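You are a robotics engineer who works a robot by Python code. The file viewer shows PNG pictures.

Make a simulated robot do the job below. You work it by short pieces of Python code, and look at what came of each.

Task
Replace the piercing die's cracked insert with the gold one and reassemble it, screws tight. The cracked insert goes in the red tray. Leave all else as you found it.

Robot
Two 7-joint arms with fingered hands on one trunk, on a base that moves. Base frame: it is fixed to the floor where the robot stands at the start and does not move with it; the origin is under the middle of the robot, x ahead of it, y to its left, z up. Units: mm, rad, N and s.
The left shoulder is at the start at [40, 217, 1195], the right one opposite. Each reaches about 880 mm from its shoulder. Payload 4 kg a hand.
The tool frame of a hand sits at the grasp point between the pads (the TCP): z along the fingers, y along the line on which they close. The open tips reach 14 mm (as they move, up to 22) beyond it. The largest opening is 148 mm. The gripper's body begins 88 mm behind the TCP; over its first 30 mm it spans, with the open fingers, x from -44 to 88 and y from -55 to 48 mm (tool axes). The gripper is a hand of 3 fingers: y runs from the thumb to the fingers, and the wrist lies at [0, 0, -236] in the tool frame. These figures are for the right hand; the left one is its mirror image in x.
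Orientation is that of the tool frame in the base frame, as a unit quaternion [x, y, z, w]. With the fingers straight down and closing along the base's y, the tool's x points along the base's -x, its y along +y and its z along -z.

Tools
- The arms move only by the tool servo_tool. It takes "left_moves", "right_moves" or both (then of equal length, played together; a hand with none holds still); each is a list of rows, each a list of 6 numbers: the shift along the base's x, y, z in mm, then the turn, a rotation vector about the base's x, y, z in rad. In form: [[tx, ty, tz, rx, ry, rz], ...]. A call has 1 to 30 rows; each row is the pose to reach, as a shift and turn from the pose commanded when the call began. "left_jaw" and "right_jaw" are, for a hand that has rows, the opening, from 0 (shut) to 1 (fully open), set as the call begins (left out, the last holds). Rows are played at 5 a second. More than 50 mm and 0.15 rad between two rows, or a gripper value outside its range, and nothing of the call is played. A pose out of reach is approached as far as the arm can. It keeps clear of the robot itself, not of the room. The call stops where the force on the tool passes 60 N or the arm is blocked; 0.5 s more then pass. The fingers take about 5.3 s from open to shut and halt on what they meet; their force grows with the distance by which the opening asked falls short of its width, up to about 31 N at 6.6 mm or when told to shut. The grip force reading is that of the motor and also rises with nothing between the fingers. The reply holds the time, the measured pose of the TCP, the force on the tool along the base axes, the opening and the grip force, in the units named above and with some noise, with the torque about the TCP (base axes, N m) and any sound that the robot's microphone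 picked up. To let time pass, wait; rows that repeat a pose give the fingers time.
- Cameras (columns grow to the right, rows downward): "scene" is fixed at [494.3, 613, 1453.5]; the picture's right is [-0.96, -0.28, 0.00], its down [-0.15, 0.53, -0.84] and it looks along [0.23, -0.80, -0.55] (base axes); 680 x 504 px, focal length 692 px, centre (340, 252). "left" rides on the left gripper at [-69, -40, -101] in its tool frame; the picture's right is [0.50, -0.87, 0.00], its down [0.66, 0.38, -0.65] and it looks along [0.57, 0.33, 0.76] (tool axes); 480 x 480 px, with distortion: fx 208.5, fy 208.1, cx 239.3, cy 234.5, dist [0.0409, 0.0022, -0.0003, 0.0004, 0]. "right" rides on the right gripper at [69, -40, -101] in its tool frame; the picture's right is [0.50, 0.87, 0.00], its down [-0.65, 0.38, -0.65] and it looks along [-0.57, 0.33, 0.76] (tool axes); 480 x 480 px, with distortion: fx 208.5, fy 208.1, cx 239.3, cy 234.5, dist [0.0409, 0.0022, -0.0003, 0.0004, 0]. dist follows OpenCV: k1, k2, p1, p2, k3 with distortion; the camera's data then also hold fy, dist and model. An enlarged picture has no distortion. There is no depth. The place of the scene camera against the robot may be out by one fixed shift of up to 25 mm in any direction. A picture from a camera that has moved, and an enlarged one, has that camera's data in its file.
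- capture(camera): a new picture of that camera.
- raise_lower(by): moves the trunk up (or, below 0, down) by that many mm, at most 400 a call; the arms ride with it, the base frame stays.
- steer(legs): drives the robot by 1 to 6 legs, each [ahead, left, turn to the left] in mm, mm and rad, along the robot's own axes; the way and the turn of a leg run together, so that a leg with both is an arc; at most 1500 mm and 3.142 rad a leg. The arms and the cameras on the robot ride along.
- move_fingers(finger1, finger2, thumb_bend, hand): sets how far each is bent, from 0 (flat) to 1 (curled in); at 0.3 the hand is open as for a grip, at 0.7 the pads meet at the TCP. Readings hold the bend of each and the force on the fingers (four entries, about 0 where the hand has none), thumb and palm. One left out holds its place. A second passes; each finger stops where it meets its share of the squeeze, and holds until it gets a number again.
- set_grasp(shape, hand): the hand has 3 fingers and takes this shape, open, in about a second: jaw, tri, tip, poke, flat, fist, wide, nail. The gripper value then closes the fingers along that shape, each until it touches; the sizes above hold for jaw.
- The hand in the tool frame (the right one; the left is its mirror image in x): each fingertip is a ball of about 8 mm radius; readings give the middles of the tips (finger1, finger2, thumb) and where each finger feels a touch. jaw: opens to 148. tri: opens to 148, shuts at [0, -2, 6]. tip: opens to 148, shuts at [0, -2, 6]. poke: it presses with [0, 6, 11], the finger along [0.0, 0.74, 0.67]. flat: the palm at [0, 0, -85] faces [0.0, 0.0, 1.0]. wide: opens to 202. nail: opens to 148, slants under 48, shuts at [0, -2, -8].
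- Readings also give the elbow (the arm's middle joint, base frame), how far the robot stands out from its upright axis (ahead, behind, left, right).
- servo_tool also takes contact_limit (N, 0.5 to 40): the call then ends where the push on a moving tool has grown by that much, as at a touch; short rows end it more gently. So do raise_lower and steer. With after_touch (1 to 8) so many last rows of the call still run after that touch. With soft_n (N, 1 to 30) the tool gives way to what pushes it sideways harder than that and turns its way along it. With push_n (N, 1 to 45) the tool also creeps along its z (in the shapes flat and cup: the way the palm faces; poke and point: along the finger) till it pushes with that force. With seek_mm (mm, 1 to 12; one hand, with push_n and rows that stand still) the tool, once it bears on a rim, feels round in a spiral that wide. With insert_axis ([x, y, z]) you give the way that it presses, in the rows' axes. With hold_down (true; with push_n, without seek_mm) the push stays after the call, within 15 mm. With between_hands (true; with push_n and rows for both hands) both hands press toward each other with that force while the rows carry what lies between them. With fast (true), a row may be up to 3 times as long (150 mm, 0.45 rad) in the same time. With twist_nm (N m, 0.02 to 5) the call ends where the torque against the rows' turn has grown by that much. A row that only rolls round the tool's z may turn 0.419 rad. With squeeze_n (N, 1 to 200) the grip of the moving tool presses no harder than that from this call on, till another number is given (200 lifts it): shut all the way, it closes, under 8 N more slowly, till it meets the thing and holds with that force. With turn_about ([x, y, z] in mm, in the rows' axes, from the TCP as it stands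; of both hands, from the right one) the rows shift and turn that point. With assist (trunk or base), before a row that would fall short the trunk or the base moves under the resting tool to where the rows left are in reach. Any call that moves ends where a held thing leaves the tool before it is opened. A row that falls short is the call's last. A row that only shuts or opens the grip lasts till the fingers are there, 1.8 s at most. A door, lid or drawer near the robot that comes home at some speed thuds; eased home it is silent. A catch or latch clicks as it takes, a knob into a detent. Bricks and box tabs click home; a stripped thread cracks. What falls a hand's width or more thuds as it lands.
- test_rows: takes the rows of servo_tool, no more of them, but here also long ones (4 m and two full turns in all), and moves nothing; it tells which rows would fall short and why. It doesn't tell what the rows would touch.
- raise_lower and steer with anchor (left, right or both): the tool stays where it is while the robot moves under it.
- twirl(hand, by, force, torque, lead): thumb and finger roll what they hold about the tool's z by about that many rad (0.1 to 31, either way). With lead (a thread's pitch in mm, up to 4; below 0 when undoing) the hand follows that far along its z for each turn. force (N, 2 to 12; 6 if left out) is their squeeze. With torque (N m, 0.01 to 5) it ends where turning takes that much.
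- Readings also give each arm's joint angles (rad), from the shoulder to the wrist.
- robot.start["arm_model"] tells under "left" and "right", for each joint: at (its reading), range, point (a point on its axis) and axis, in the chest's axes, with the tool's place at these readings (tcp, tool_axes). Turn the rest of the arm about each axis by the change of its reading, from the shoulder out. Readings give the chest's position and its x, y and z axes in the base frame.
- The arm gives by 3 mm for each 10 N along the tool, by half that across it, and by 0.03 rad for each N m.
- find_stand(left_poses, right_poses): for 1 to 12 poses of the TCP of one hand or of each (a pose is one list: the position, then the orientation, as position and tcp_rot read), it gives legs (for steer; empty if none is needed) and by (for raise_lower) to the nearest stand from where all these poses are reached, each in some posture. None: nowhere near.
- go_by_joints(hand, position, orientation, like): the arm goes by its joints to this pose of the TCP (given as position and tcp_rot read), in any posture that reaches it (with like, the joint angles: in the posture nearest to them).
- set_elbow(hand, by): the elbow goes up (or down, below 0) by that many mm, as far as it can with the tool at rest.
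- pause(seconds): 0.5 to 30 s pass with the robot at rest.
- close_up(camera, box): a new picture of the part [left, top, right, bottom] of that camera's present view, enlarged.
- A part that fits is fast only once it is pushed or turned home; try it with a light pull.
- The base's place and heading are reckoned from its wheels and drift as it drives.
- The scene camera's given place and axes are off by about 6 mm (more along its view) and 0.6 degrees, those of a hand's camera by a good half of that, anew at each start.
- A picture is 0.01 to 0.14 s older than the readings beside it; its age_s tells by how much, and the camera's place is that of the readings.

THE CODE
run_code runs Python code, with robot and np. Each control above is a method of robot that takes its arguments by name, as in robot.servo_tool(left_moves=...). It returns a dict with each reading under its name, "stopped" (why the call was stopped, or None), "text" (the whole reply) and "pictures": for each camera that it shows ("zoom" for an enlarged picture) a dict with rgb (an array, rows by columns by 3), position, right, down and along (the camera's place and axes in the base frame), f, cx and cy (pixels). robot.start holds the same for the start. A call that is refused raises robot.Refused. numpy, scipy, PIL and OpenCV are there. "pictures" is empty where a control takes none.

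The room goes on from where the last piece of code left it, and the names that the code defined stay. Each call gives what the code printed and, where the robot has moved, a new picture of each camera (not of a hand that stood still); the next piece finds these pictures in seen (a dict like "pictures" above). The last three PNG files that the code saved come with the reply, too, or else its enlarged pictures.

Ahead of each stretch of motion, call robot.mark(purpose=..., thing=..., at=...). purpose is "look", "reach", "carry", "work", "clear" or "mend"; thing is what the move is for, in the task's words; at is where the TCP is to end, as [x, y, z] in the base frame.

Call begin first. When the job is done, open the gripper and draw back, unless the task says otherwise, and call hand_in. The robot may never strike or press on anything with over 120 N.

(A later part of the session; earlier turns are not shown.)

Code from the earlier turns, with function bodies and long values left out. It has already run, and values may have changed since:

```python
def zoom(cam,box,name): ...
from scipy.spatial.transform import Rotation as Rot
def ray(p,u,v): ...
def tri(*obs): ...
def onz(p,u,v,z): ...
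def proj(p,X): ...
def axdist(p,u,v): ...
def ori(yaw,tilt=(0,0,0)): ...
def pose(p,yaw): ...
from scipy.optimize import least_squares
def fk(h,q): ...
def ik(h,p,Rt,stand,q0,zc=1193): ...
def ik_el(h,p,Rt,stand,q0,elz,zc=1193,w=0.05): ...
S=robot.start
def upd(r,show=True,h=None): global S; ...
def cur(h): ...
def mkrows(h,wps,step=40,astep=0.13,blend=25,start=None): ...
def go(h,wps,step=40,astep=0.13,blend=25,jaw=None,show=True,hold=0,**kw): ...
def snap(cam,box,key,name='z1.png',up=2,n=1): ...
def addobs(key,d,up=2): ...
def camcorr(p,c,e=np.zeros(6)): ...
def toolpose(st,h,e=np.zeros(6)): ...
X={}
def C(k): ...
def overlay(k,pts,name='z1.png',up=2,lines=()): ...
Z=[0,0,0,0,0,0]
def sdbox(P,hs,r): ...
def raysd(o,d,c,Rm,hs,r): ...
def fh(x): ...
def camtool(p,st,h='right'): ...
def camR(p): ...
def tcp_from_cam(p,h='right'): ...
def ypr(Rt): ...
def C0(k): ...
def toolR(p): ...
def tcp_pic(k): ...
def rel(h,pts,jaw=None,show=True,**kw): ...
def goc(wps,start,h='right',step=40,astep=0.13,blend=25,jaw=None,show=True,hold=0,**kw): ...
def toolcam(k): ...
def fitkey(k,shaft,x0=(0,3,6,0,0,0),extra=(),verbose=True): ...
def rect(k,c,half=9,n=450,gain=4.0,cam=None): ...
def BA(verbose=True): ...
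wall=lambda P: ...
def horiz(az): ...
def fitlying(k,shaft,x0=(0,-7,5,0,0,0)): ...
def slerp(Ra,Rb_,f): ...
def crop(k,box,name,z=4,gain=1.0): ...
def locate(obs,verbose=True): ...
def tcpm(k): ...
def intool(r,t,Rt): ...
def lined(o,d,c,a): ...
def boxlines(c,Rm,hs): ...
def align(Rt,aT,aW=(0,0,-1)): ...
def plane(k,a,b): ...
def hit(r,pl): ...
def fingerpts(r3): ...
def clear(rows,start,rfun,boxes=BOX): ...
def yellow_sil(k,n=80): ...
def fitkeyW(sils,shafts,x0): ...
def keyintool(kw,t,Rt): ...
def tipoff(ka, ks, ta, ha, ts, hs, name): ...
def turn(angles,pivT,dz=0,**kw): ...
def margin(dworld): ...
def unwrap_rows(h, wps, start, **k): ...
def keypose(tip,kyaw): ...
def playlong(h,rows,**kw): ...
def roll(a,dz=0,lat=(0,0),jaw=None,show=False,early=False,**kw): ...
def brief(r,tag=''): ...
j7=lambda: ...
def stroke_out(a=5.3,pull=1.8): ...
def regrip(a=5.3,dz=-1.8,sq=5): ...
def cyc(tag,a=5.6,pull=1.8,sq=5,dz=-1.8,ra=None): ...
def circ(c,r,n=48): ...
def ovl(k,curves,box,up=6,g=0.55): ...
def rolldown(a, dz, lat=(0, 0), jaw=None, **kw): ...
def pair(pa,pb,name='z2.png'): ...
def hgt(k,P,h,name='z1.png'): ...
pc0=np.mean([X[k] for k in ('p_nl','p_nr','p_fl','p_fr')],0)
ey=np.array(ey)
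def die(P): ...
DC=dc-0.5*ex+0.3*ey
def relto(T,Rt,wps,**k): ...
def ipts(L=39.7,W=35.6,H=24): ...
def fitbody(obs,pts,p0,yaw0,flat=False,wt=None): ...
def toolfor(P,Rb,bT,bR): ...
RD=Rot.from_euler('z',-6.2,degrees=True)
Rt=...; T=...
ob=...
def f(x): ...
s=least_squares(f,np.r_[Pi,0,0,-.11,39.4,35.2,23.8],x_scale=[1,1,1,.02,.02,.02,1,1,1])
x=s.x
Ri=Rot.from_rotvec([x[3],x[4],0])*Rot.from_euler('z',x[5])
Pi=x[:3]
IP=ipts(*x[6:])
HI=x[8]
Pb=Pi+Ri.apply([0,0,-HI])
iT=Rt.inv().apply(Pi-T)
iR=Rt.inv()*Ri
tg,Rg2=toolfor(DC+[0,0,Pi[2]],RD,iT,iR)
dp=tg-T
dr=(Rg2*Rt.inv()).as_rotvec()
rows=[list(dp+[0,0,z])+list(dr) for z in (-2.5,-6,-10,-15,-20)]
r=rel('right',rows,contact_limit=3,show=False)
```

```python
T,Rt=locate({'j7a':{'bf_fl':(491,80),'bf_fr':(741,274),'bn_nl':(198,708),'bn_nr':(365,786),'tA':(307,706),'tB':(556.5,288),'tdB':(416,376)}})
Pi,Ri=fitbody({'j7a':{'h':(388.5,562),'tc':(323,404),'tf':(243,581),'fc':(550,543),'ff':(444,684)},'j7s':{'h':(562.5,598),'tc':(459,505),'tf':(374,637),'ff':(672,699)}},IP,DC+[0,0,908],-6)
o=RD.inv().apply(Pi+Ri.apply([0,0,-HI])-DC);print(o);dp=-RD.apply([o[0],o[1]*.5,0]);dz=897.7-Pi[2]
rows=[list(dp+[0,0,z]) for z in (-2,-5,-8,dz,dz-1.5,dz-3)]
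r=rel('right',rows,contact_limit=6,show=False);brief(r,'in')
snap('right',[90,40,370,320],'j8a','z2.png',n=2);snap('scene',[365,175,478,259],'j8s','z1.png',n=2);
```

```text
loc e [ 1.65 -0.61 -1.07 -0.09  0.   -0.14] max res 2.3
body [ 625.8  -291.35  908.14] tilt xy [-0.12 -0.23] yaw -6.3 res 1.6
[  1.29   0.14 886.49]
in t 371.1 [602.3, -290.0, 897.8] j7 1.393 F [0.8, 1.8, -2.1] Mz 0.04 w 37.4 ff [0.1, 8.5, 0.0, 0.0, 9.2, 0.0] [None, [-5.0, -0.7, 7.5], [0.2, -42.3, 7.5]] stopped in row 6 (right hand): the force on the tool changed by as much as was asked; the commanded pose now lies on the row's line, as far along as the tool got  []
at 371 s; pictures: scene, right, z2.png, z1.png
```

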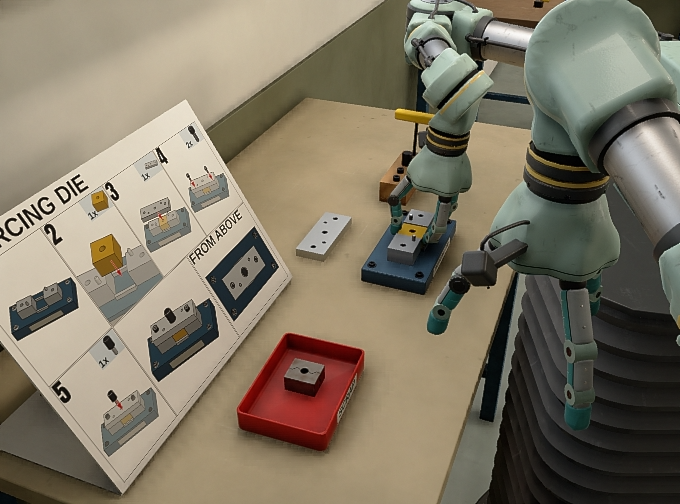

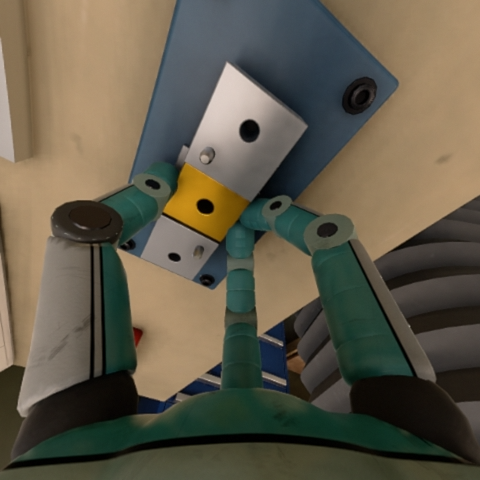

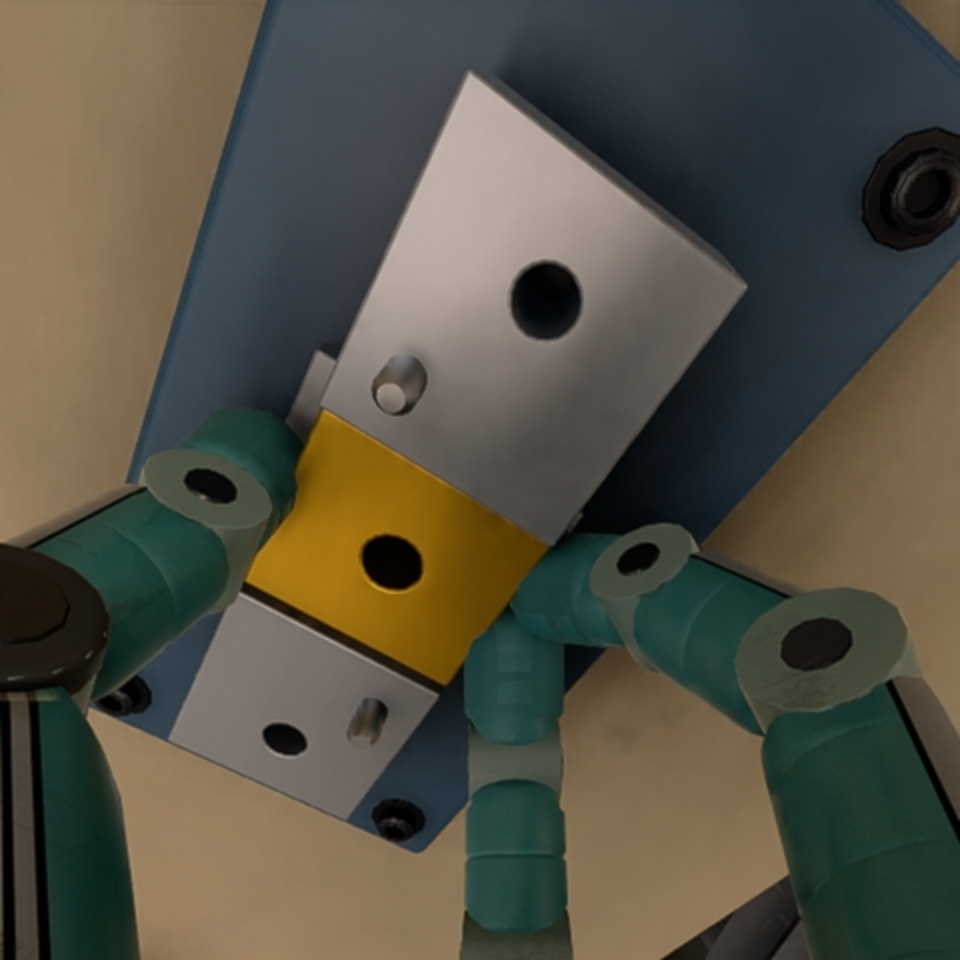

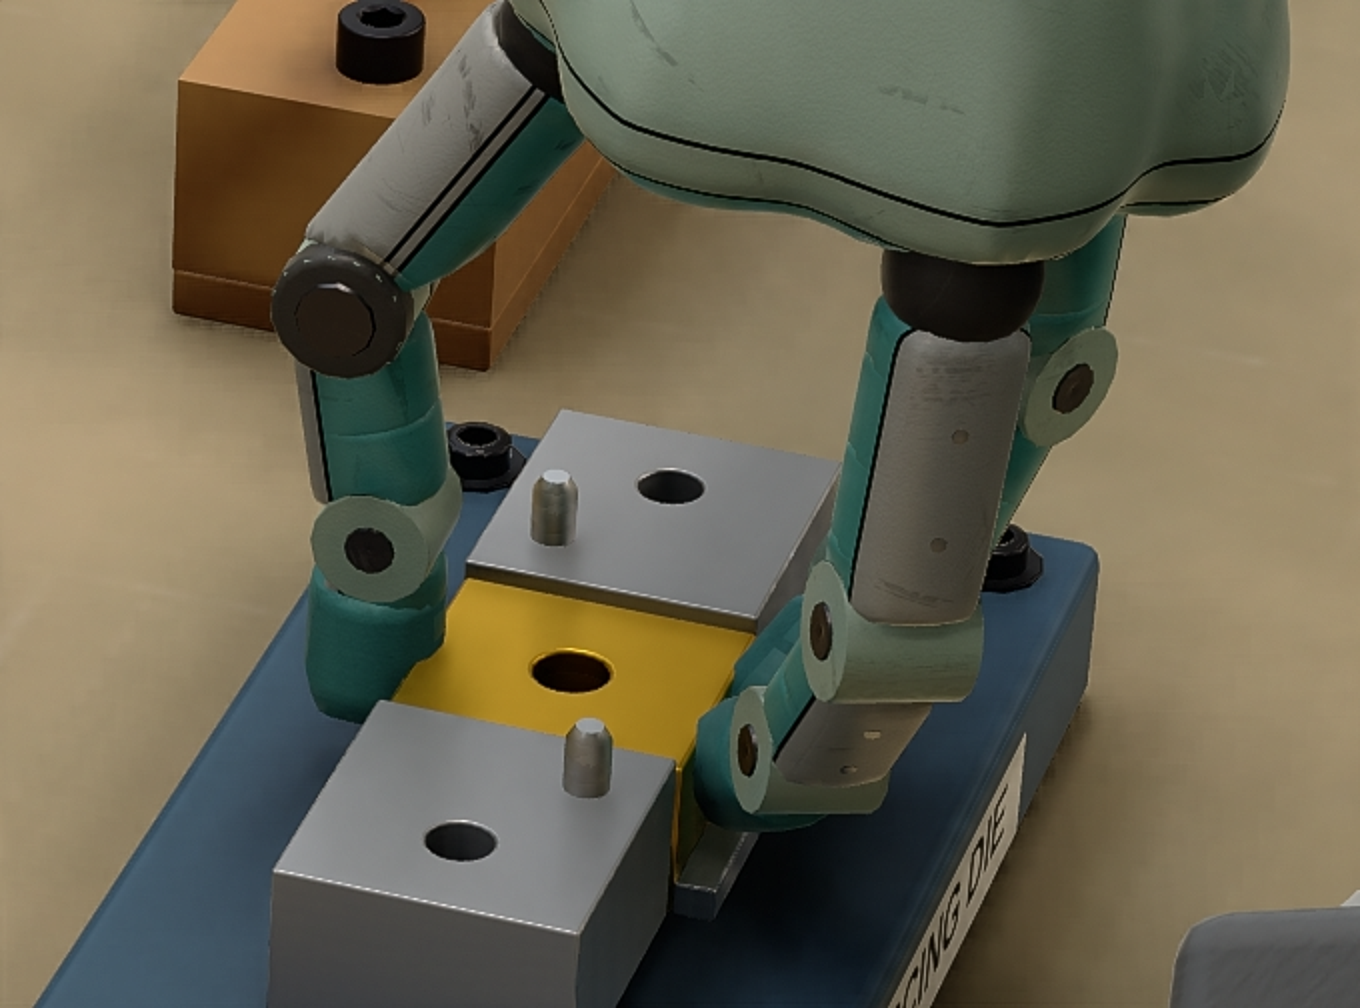

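```python
robot.mark(purpose='clear',thing='gold insert',at=[602,-290,940])
upd(robot.move_fingers(finger1=0.51,finger2=0.51,thumb_bend=0.385,hand='right'),h='right')
snap('scene',[365,175,478,259],'j9s','z1.png',n=2)
PP={n:RD.inv().apply(np.array(X[n])-pc0)*[1,1,0] for n in ('p_nl','p_nr','p_fl','p_fr','ph','dA','dB','hA','hB')};print(PP)
snap('scene',[270,205,383,289],'j9p','z2.png',n=2);
```

```text
t 372.5 stopped: None
  right [601.1, -290.2, 896.3] ypr [85.47 -6.77 -1.08] F [0.5, -0.2, 0.4] M [-0.02, -0.03, 0.0] w 76.1 gf 0.1
    tips [[28.4, 16.7, 6.1], [-28.9, 16.5, 5.8], [0.2, -69.5, 6.3]] bend [0.56, 0.56, 0.4] ff [0.0, 0.1, 0.0, 0.0, 0.1, 0.1] q [1.616, 0.752, -1.602, 2.44, -2.297, 1.962, 1.396]
    {'left_mean force': [-0.02, -0.01, -0.26], 'right_mean force': [0.31, 0.22, -0.19]}
{'p_nl': array([24.09, 62.41, -0.  ]), 'p_nr': array([-24.24,  62.4 ,   0.  ]), 'p_fl': array([ 24.11, -62.42,  -0.  ]), 'p_fr': array([-23.96, -62.4 ,   0.  ]), 'ph': array([ 0.24, -0.17, -0.  ]), 'dA': array([-11.  ,  29.21,   0.  ]), 'dB': array([ 11.26, -29.23,   0.  ]), 'hA': array([ 0.07, 46.9 ,  0.  ]), 'hB': array([  0.06, -47.25,   0.  ])}
at 372 s; pictures: scene, right, z1.png, z2.png
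```

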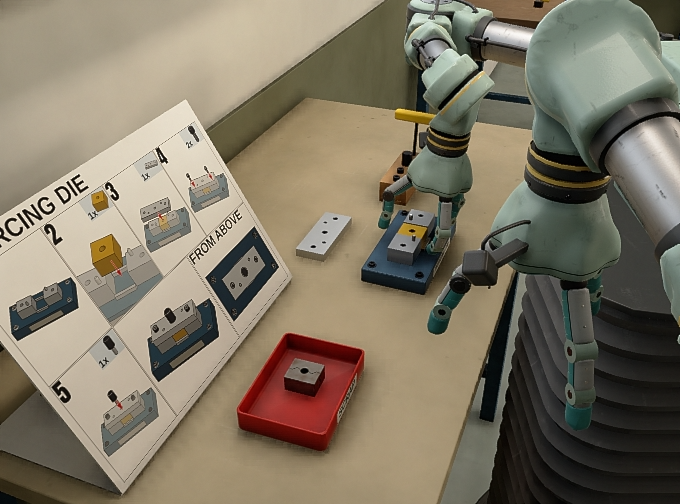

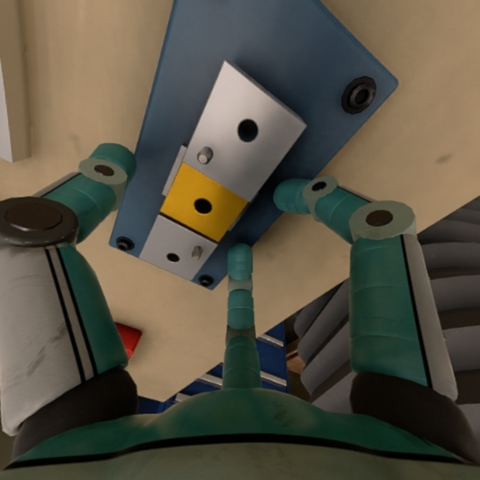

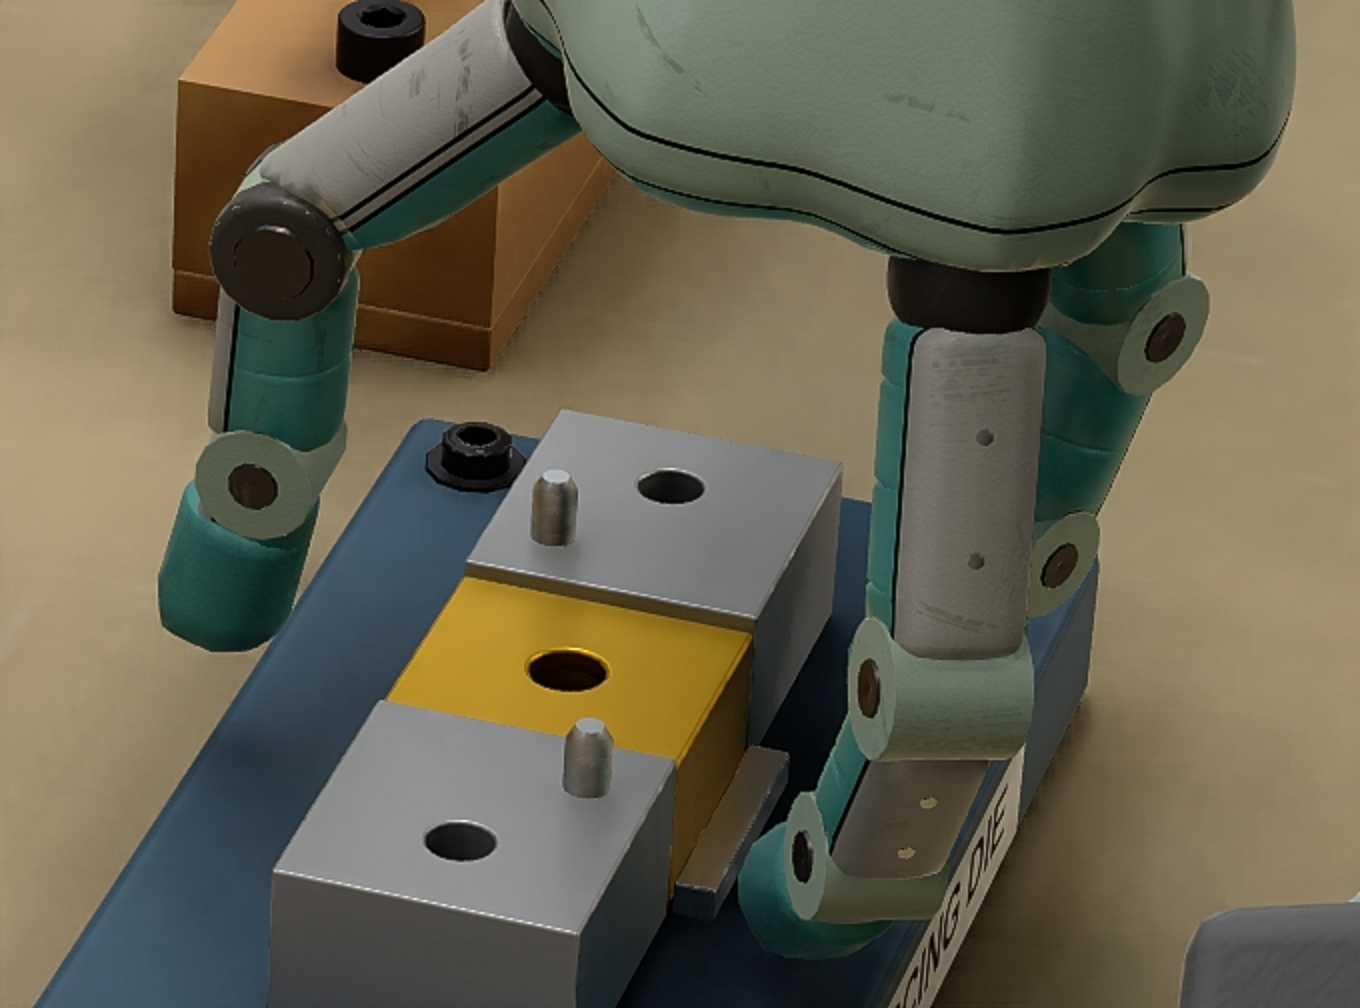

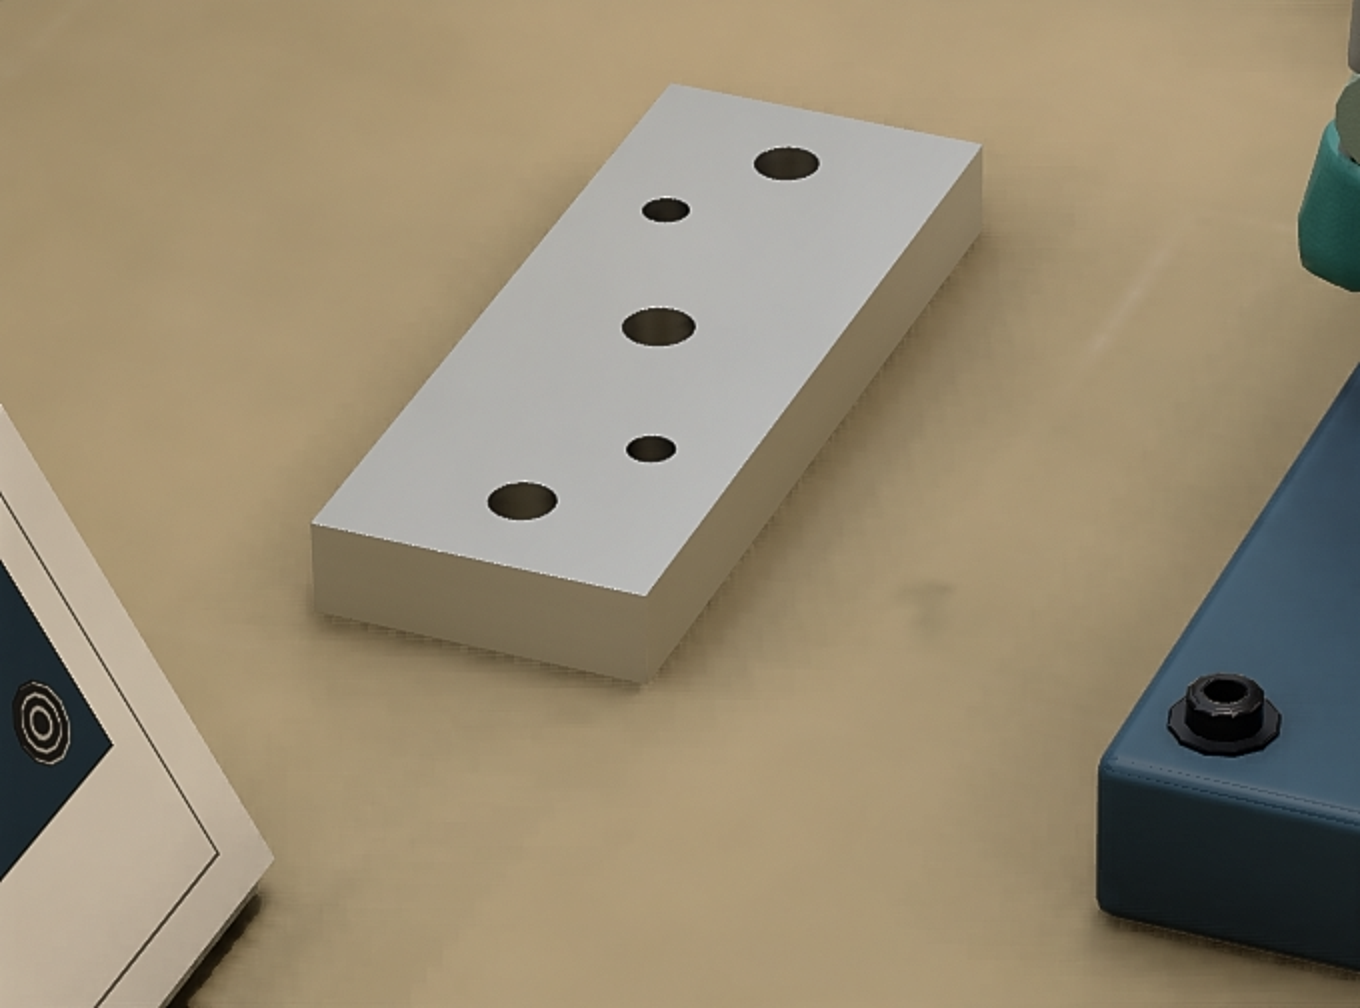

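```python
PP={'p_nl':(24.1,62.4,0),'p_nr':(-24.1,62.4,0),'p_fl':(24.1,-62.4,0),'p_fr':(-24.1,-62.4,0),'ph':(0,0,0),'dA':(-11.1,29.2,0),'dB':(11.1,-29.2,0),'hA':(0,47.1,0),'hB':(0,-47.1,0),'b_nl':(24.1,62.4,-14),'b_nr':(-24.1,62.4,-14),'b_fl':(24.1,-62.4,-14),'b_fr':(-24.1,-62.4,-14)}
robot.mark(purpose='reach',thing='stripper plate',at=[772,-295,866])
p0,Rr=cur('right')
go('right',[(p0+[0,0,55],ori(88,(0,-5,0))),([771,-295,935],ori(173.8)),([771,-295,890],ori(173.8))],step=30,blend=22)
snap('right',[60,40,420,400],'k1a','z2.png',n=2);snap('scene',[270,205,383,289],'k1s','z1.png',n=2);
```

```text
t 376.2 stopped: None
  right [770.8, -295.2, 892.3] ypr [173.58   0.35  -0.1 ] F [0.0, -0.3, 0.2] M [0.0, -0.01, 0.0] w 83.1 gf 0.1
    tips [[37.5, 22.0, 6.0], [-36.7, 21.2, 6.1], [0.2, -69.5, 6.3]] bend [0.51, 0.51, 0.4] ff [0.1, 0.0, 0.0, 0.0, 0.0, 0.0] q [1.742, 0.717, -1.824, 1.702, -1.976, 1.7, -0.745]
    {"right joints allow a turn about the tool's z of": [4.189, -2.269]}
at 376 s; pictures: scene, right, z2.png, z1.png
```

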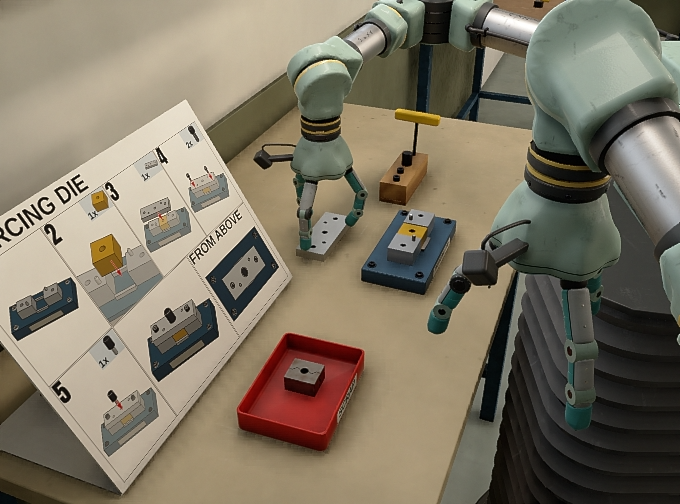

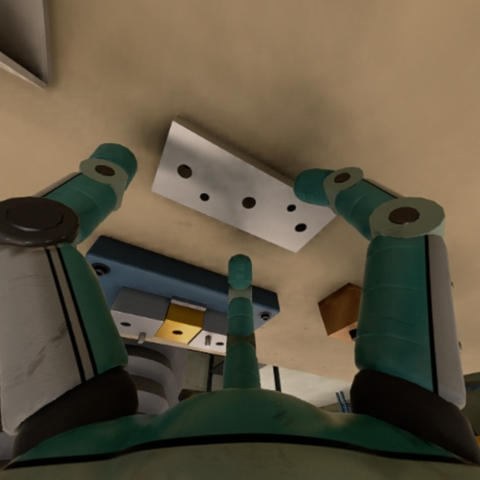

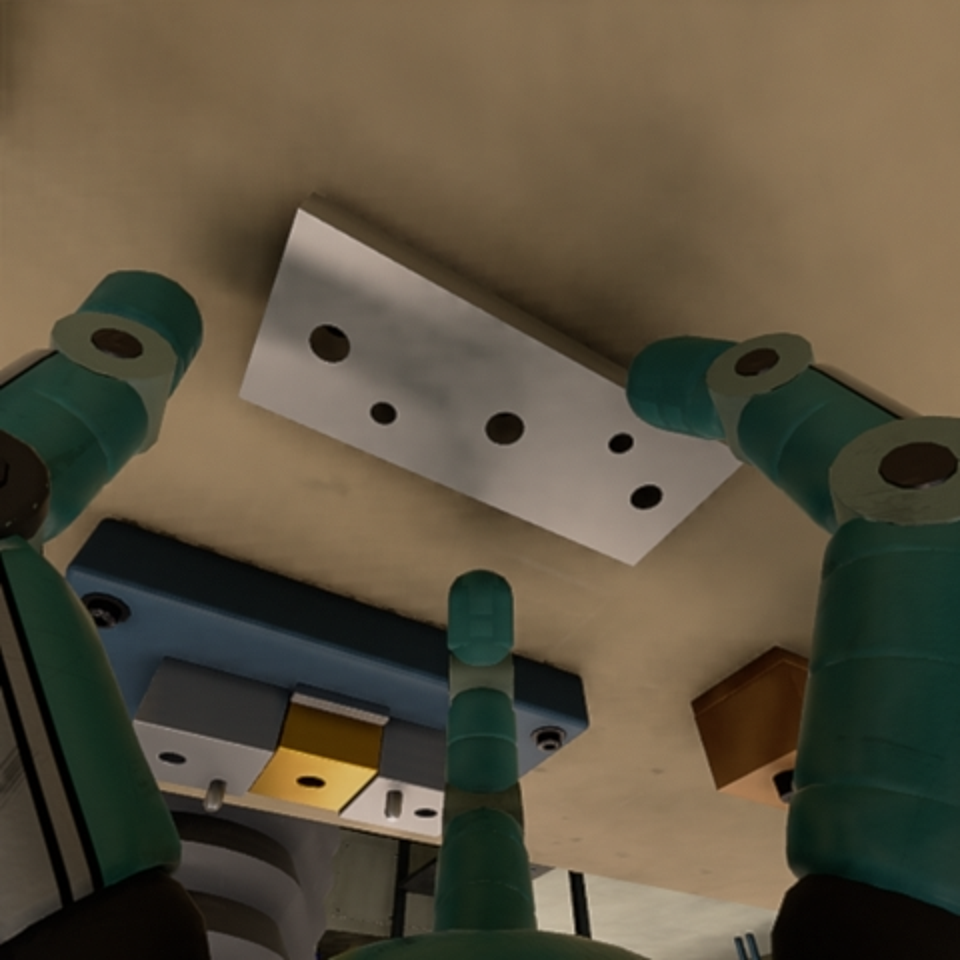

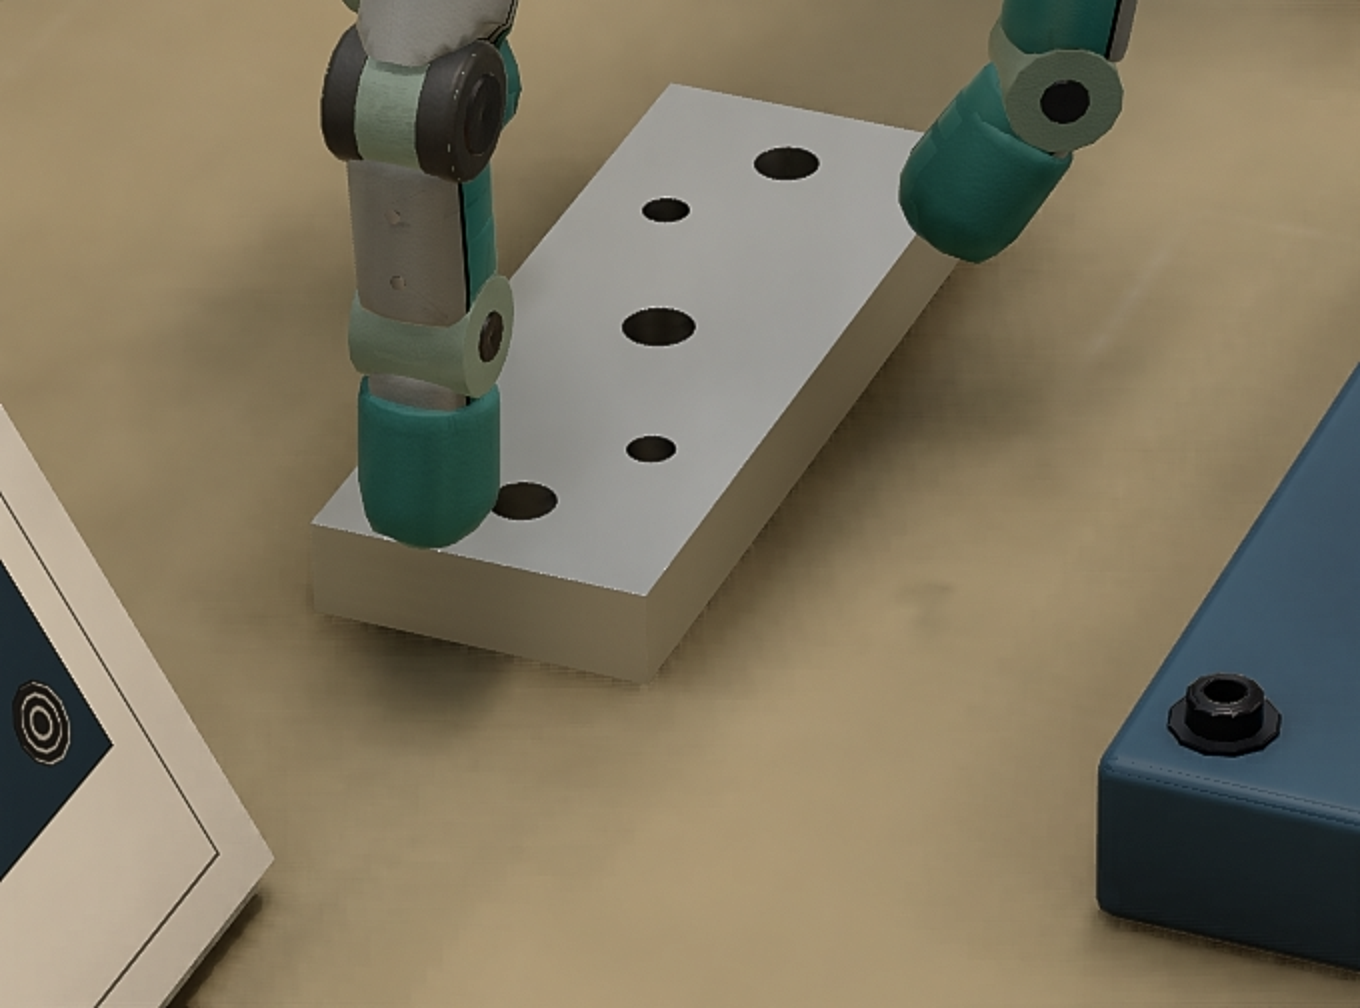

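```python
Pp,Rp=fitbody({'k1a':{'p_nl':(299,208),'p_nr':(239,398),'p_fr':(635,565),'ph':(504.5,428.5),'dA':(383.5,413),'dB':(621,443),'hA':(329.5,343.5),'hB':(646.5,496.5)}},PP,[772,-302,865],-6,flat=True)
T,Rt=tcpm('k1a');print(T,ypr(Rt),Rp.inv().apply(T-Pp))
yp=Rp.as_euler('zyx',degrees=True)[0]
tg=Pp+Rp.apply([0,5.0,1.8])
relto(T,Rt,[(tg+[0,0,14],ori(180+yp)),(tg,None)],step=10,blend=4,show=False);brief(S,'down')
r=rel('right',[Z],jaw=0,squeeze_n=3)
snap('right',[60,40,420,400],'k2a','z2.png',n=2);snap('scene',[270,205,383,289],'k2s','z1.png',n=2);
```

```text
body [ 770.85 -303.69  864.82] tilt xy [0. 0.] yaw -5.69 res 1.4
[ 770.2  -297.16  891.63] [173.48   0.33  -0.12] [-1.3   6.43 26.81]
down t 377.7 [772.7, -296.4, 865.2] j7 -0.733 F [0.3, 0.0, 0.8] Mz 0.0 w 83.1 ff [0.0, 0.0, 0.0, 0.1, 0.1, 0.1] None None  []
t 378.4 stopped: None
  right [772.7, -296.3, 865.3] ypr [174.5   -0.11  -0.01] F [-0.8, -0.4, 0.2] M [-0.03, 0.0, 0.01] w 75.1 gf 1.5
    tips [[31.2, 17.1, 6.0], [-31.0, 18.2, 6.9], [-0.3, -59.5, 5.7]] bend [0.55, 0.55, 0.44] ff [1.2, 0.9, 0.0, 0.0, 0.6, 0.0] q [1.691, 0.721, -1.833, 1.705, -2.004, 1.649, -0.733]
    {'left_mean force': [0.0, 0.21, 0.01], 'right_mean force': [-0.16, 0.94, 0.26], 'right_touch': [[25.8, 17.6, 10.0], [-24.2, 18.6, 6.6], [-0.2, -50.9, 6.1]], "right joints allow a turn about the tool's z of": [4.189, -2.269]}
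at 378 s; pictures: scene, right, z2.png, z1.png
```

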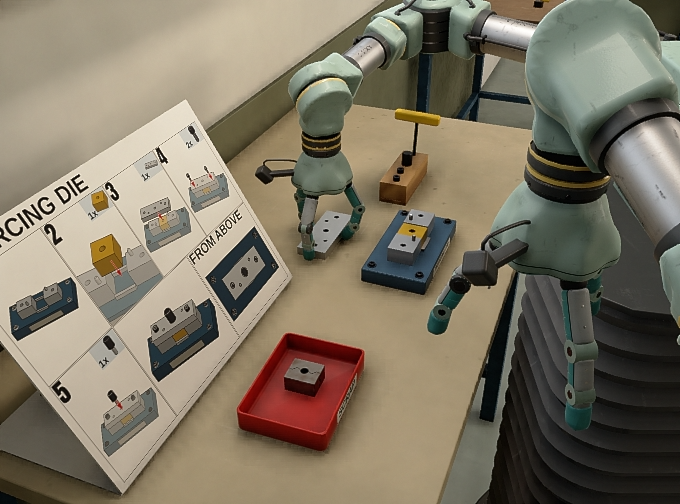

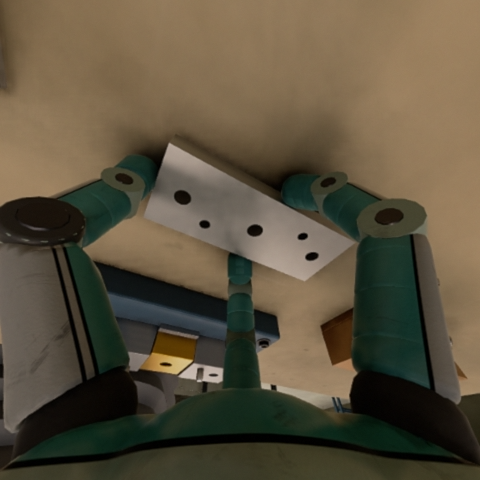

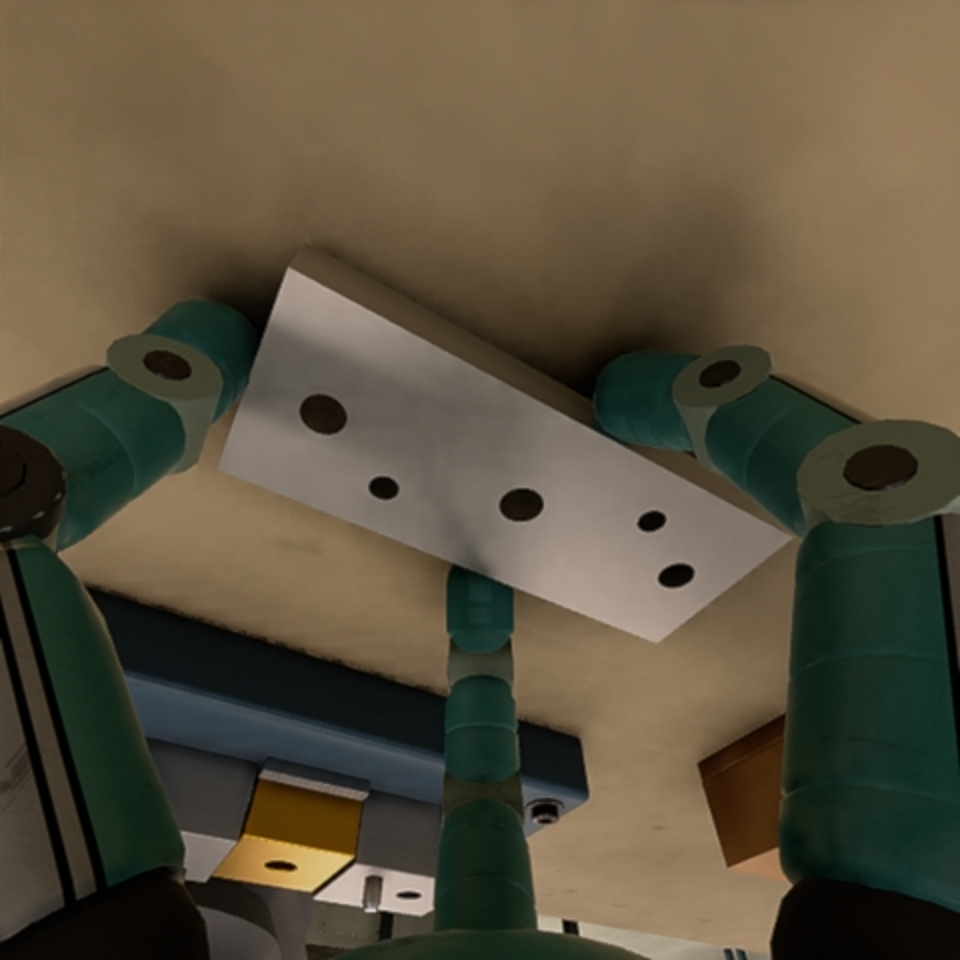

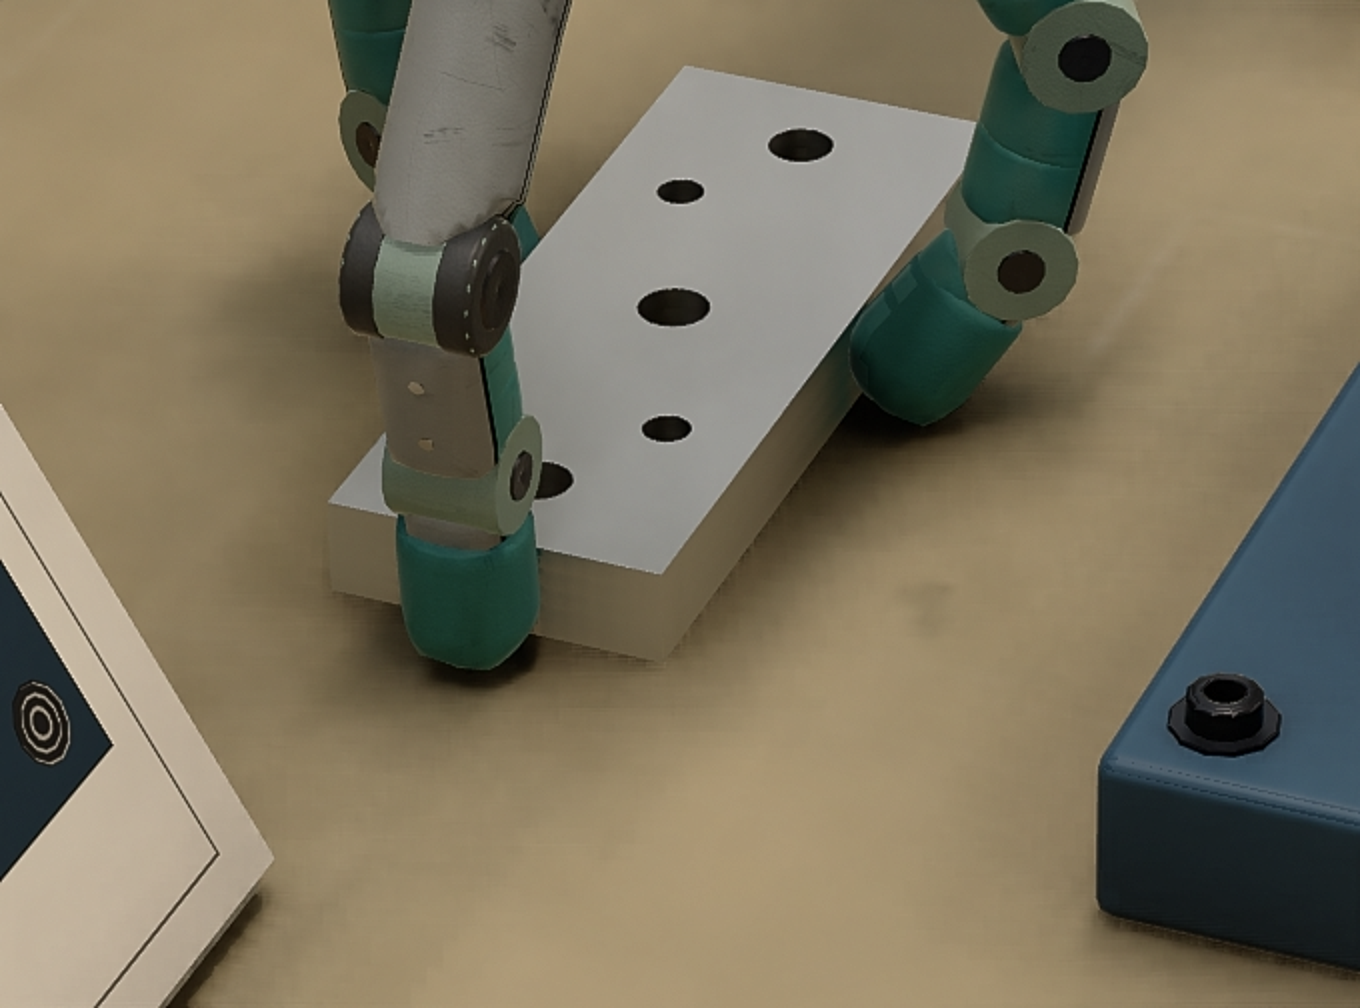

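```python
robot.mark(purpose='carry',thing='stripper plate: back onto the dowels',at=list(DC+16*ey+[1,0,915]))
r=rel('right',[[0,0,0.1],[0,0,0.2],[0,0,0.4],[0,0,0.6],[0,0,0.8]],jaw=0,squeeze_n=20,show=False);brief(r,'firm')
assert min(r['right_finger forces'][:2])>12
p0,Rr=cur('right');tg=DC+16*ey+[0.5,0.5,0]
go('right',[(p0+[0,0,75],None),(tg+[0,0,944],ori(173.8)),(tg+[0,0,929.5],None)],step=22,blend=16)
snap('right',[60,40,420,400],'k3a','z2.png',n=2);snap('scene',[355,180,468,264],'k3s','z1.png',n=2);
```

```text
firm t 380.6 [772.9, -295.7, 865.3] j7 -0.731 F [0.4, 0.2, -2.4] Mz -0.04 w 67.1 ff [18.9, 18.9, 0.0, 0.0, 13.9, 0.0] [[23.7, 15.8, 6.2], [-24.3, 17.7, 5.1], [0.3, -44.5, 6.2]] None  []
t 383.4 stopped: None
  right [627.3, -273.8, 933.1] ypr [174.04   0.1    0.23] F [2.0, 0.3, -6.2] M [0.09, -0.03, 0.01] w 66.1 gf 20.1
    tips [[29.3, 19.4, 5.3], [-28.5, 18.8, 5.9], [0.0, -48.7, 5.9]] bend [0.56, 0.56, 0.48] ff [20.0, 20.3, 0.0, 0.0, 9.6, 0.1] q [1.805, 0.747, -1.707, 2.238, -1.977, 1.784, -0.276]
    {'right_touch': [[24.3, 19.0, 6.3], [-23.9, 19.0, 6.1], [0.5, -43.1, 6.2]], "right joints allow a turn about the tool's z of": [3.84, -2.793]}
at 383 s; pictures: scene, right, z2.png, z1.png
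```

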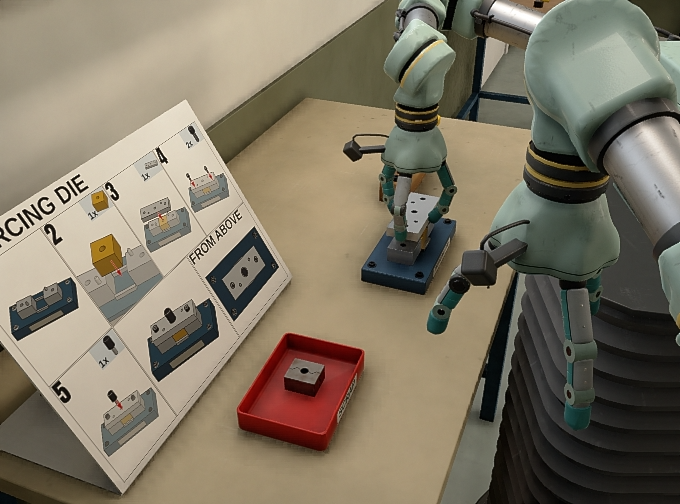

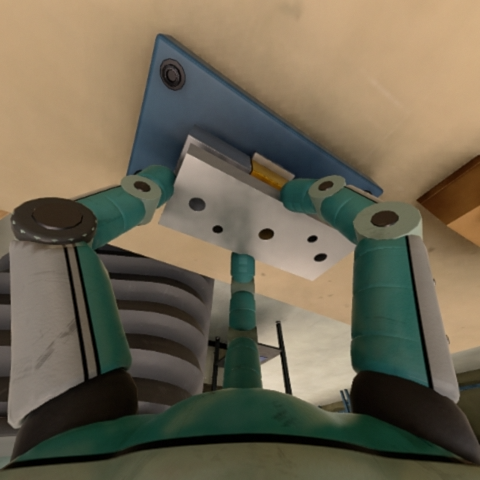

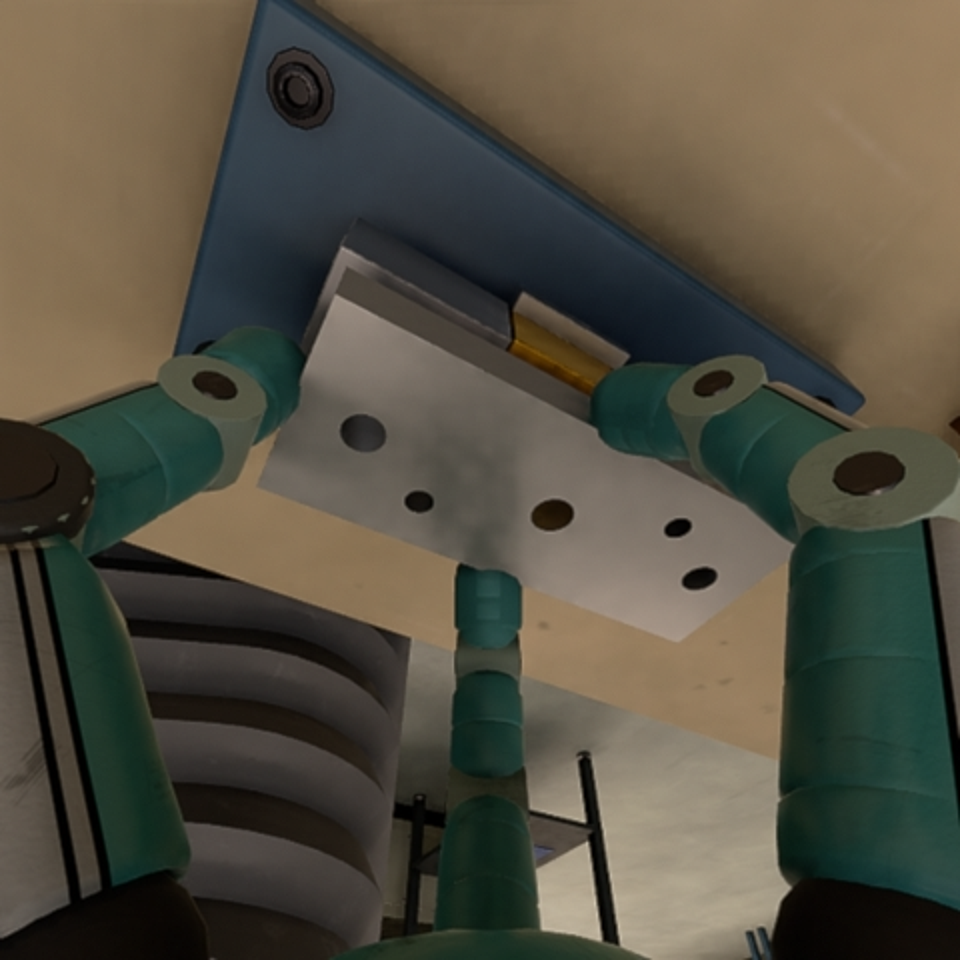

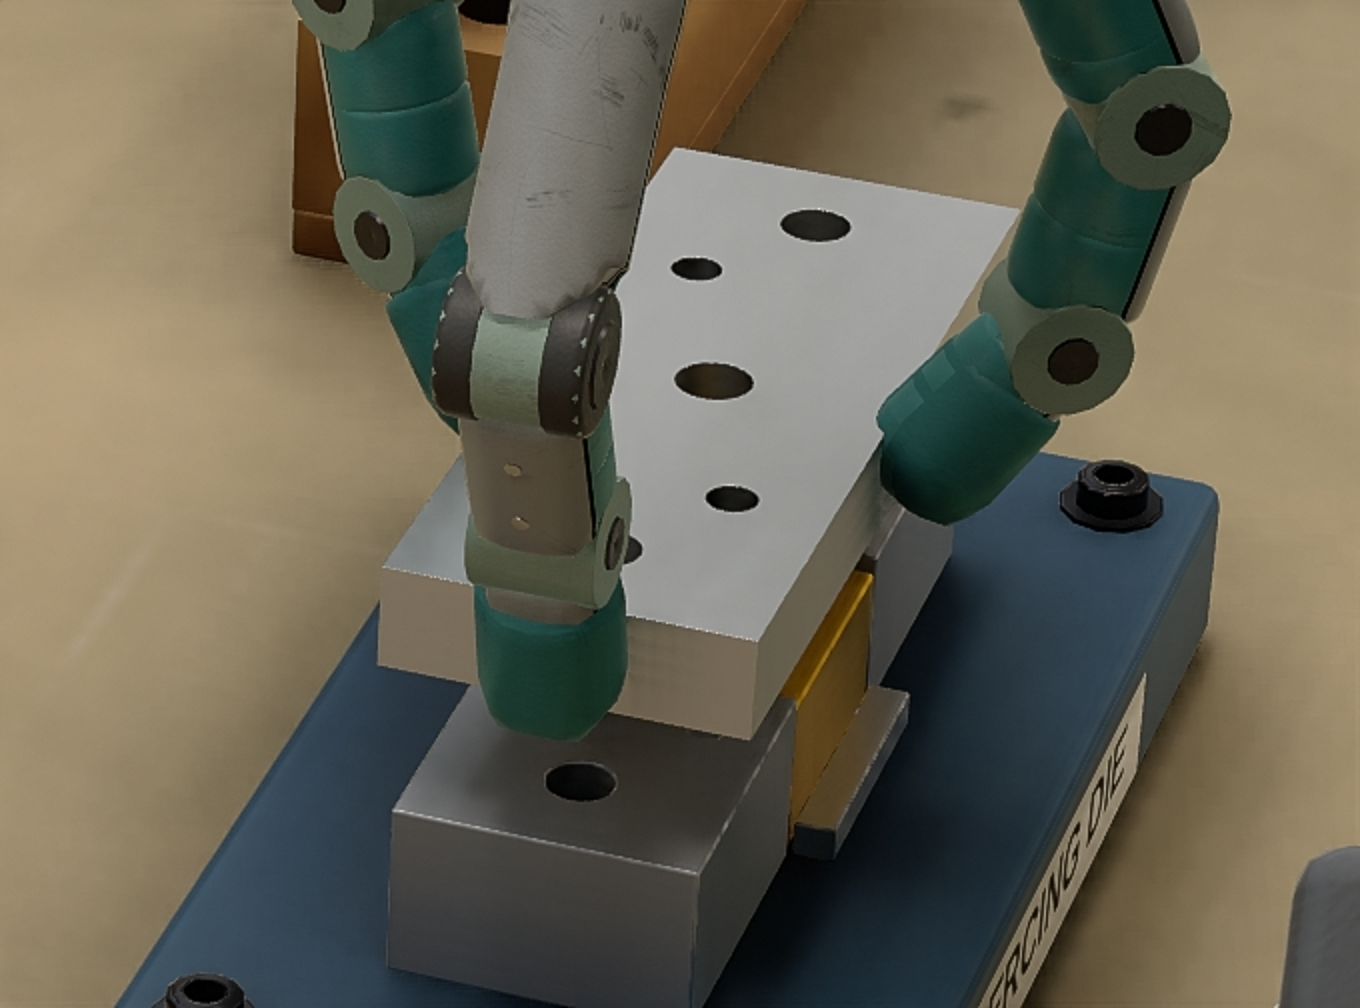

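```python
c=C('g1a')
for n,uv,z in (('bolt_nl',(254,79),882.5),('bn_nl_b',(321,206),875.5),('lipo_n',(486,277),880),('lipo_f',(594,340),880),('lipi_f',(587,355),880)): X[n]=onz(c,uv[0]/2,uv[1]/2,z);print(n,RD.inv().apply(X[n]-DC))
T,Rt=locate({'k3a':{'bolt_nl':(296,89),'bn_nl_b':(358,219),'lipo_n':(524,292),'lipo_f':(630,355),'lipi_f':(622,369),'bn_nl':(342,246)}})
Pp,Rp=fitbody({'k3a':{'p_nl':(336,294),'b_nl':(348,266),'p_nr':(256,485),'p_fr':(680,642),'ph':(552.5,515),'dA':(419,501.5),'dB':(678,527.5),'hA':(363,433),'hB':(699.5,578.5)},'k3s':{'p_nl':(382,567),'p_nr':(758,641),'b_nl':(378,665),'b_nr':(753,741),'p_fl':(675,148),'ph':(714,381),'dA':(732,498.5),'dB':(696.5,268.5),'hB':(815.5,225)}},PP,DC+[0,0,930],-6)
print(T,RD.inv().apply(Pp-DC));
for n,m in (('dA','tdA'),('dB','tdB')): print(n,RD.inv().apply(Pp+Rp.apply(np.array(PP[n])+[0,0,-14])-X[m]))
```

```text
bolt_nl [ 38.35  82.31 882.5 ]
bn_nl_b [ 19.58  62.37 875.5 ]
lipo_n [ 26.02  17.86 880.  ]
lipo_f [ 25.85 -17.92 880.  ]
lipi_f [ 21.15 -18.89 880.  ]
loc e [ 0.96  1.9  -0.56 -0.05  0.   -0.18] max res 1.8
body [ 623.76 -295.15  930.15] tilt xy [1.91 0.26] yaw -6.21 res 2.0
[ 625.97 -275.96  931.99] [ -0.41  -3.83 930.15]
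dA [-0.48 -2.83  8.74]
dB [-0.46 -3.35  6.61]
at 383 s; pictures: none, as the robot has not moved
```

```python
pT=Rt.inv().apply(Pp-T);pR=Rt.inv()*Rp
tg,Rg2=toolfor(DC+0.3*ey+[0,0,925.5],RD,pT,pR);dp=tg-T;dr=(Rg2*Rt.inv()).as_rotvec();print(dp,np.degrees(dr))
r=rel('right',[list(dp*[.7,.7,.4])+list(dr*.7),list(dp)+list(dr)],show=False);brief(r,'level')
snap('right',[60,40,420,400],'k4a','z2.png',n=1);snap('scene',[355,180,468,264],'k4s','z1.png',n=1);
```

```text
[ 0.84  4.11 -5.28] [-1.91 -0.26  0.01]
level t 384.2 [627.8, -271.1, 926.8] j7 -0.264 F [-0.2, -1.0, -6.0] Mz 0.0 w 65.7 ff [19.9, 20.1, 0.0, 0.0, 8.5, 0.0] [[23.8, 19.2, 6.2], [-23.8, 18.8, 6.6], [0.1, -43.6, 5.9]] None  []
at 384 s; pictures: scene, right, z2.png, z1.png
```

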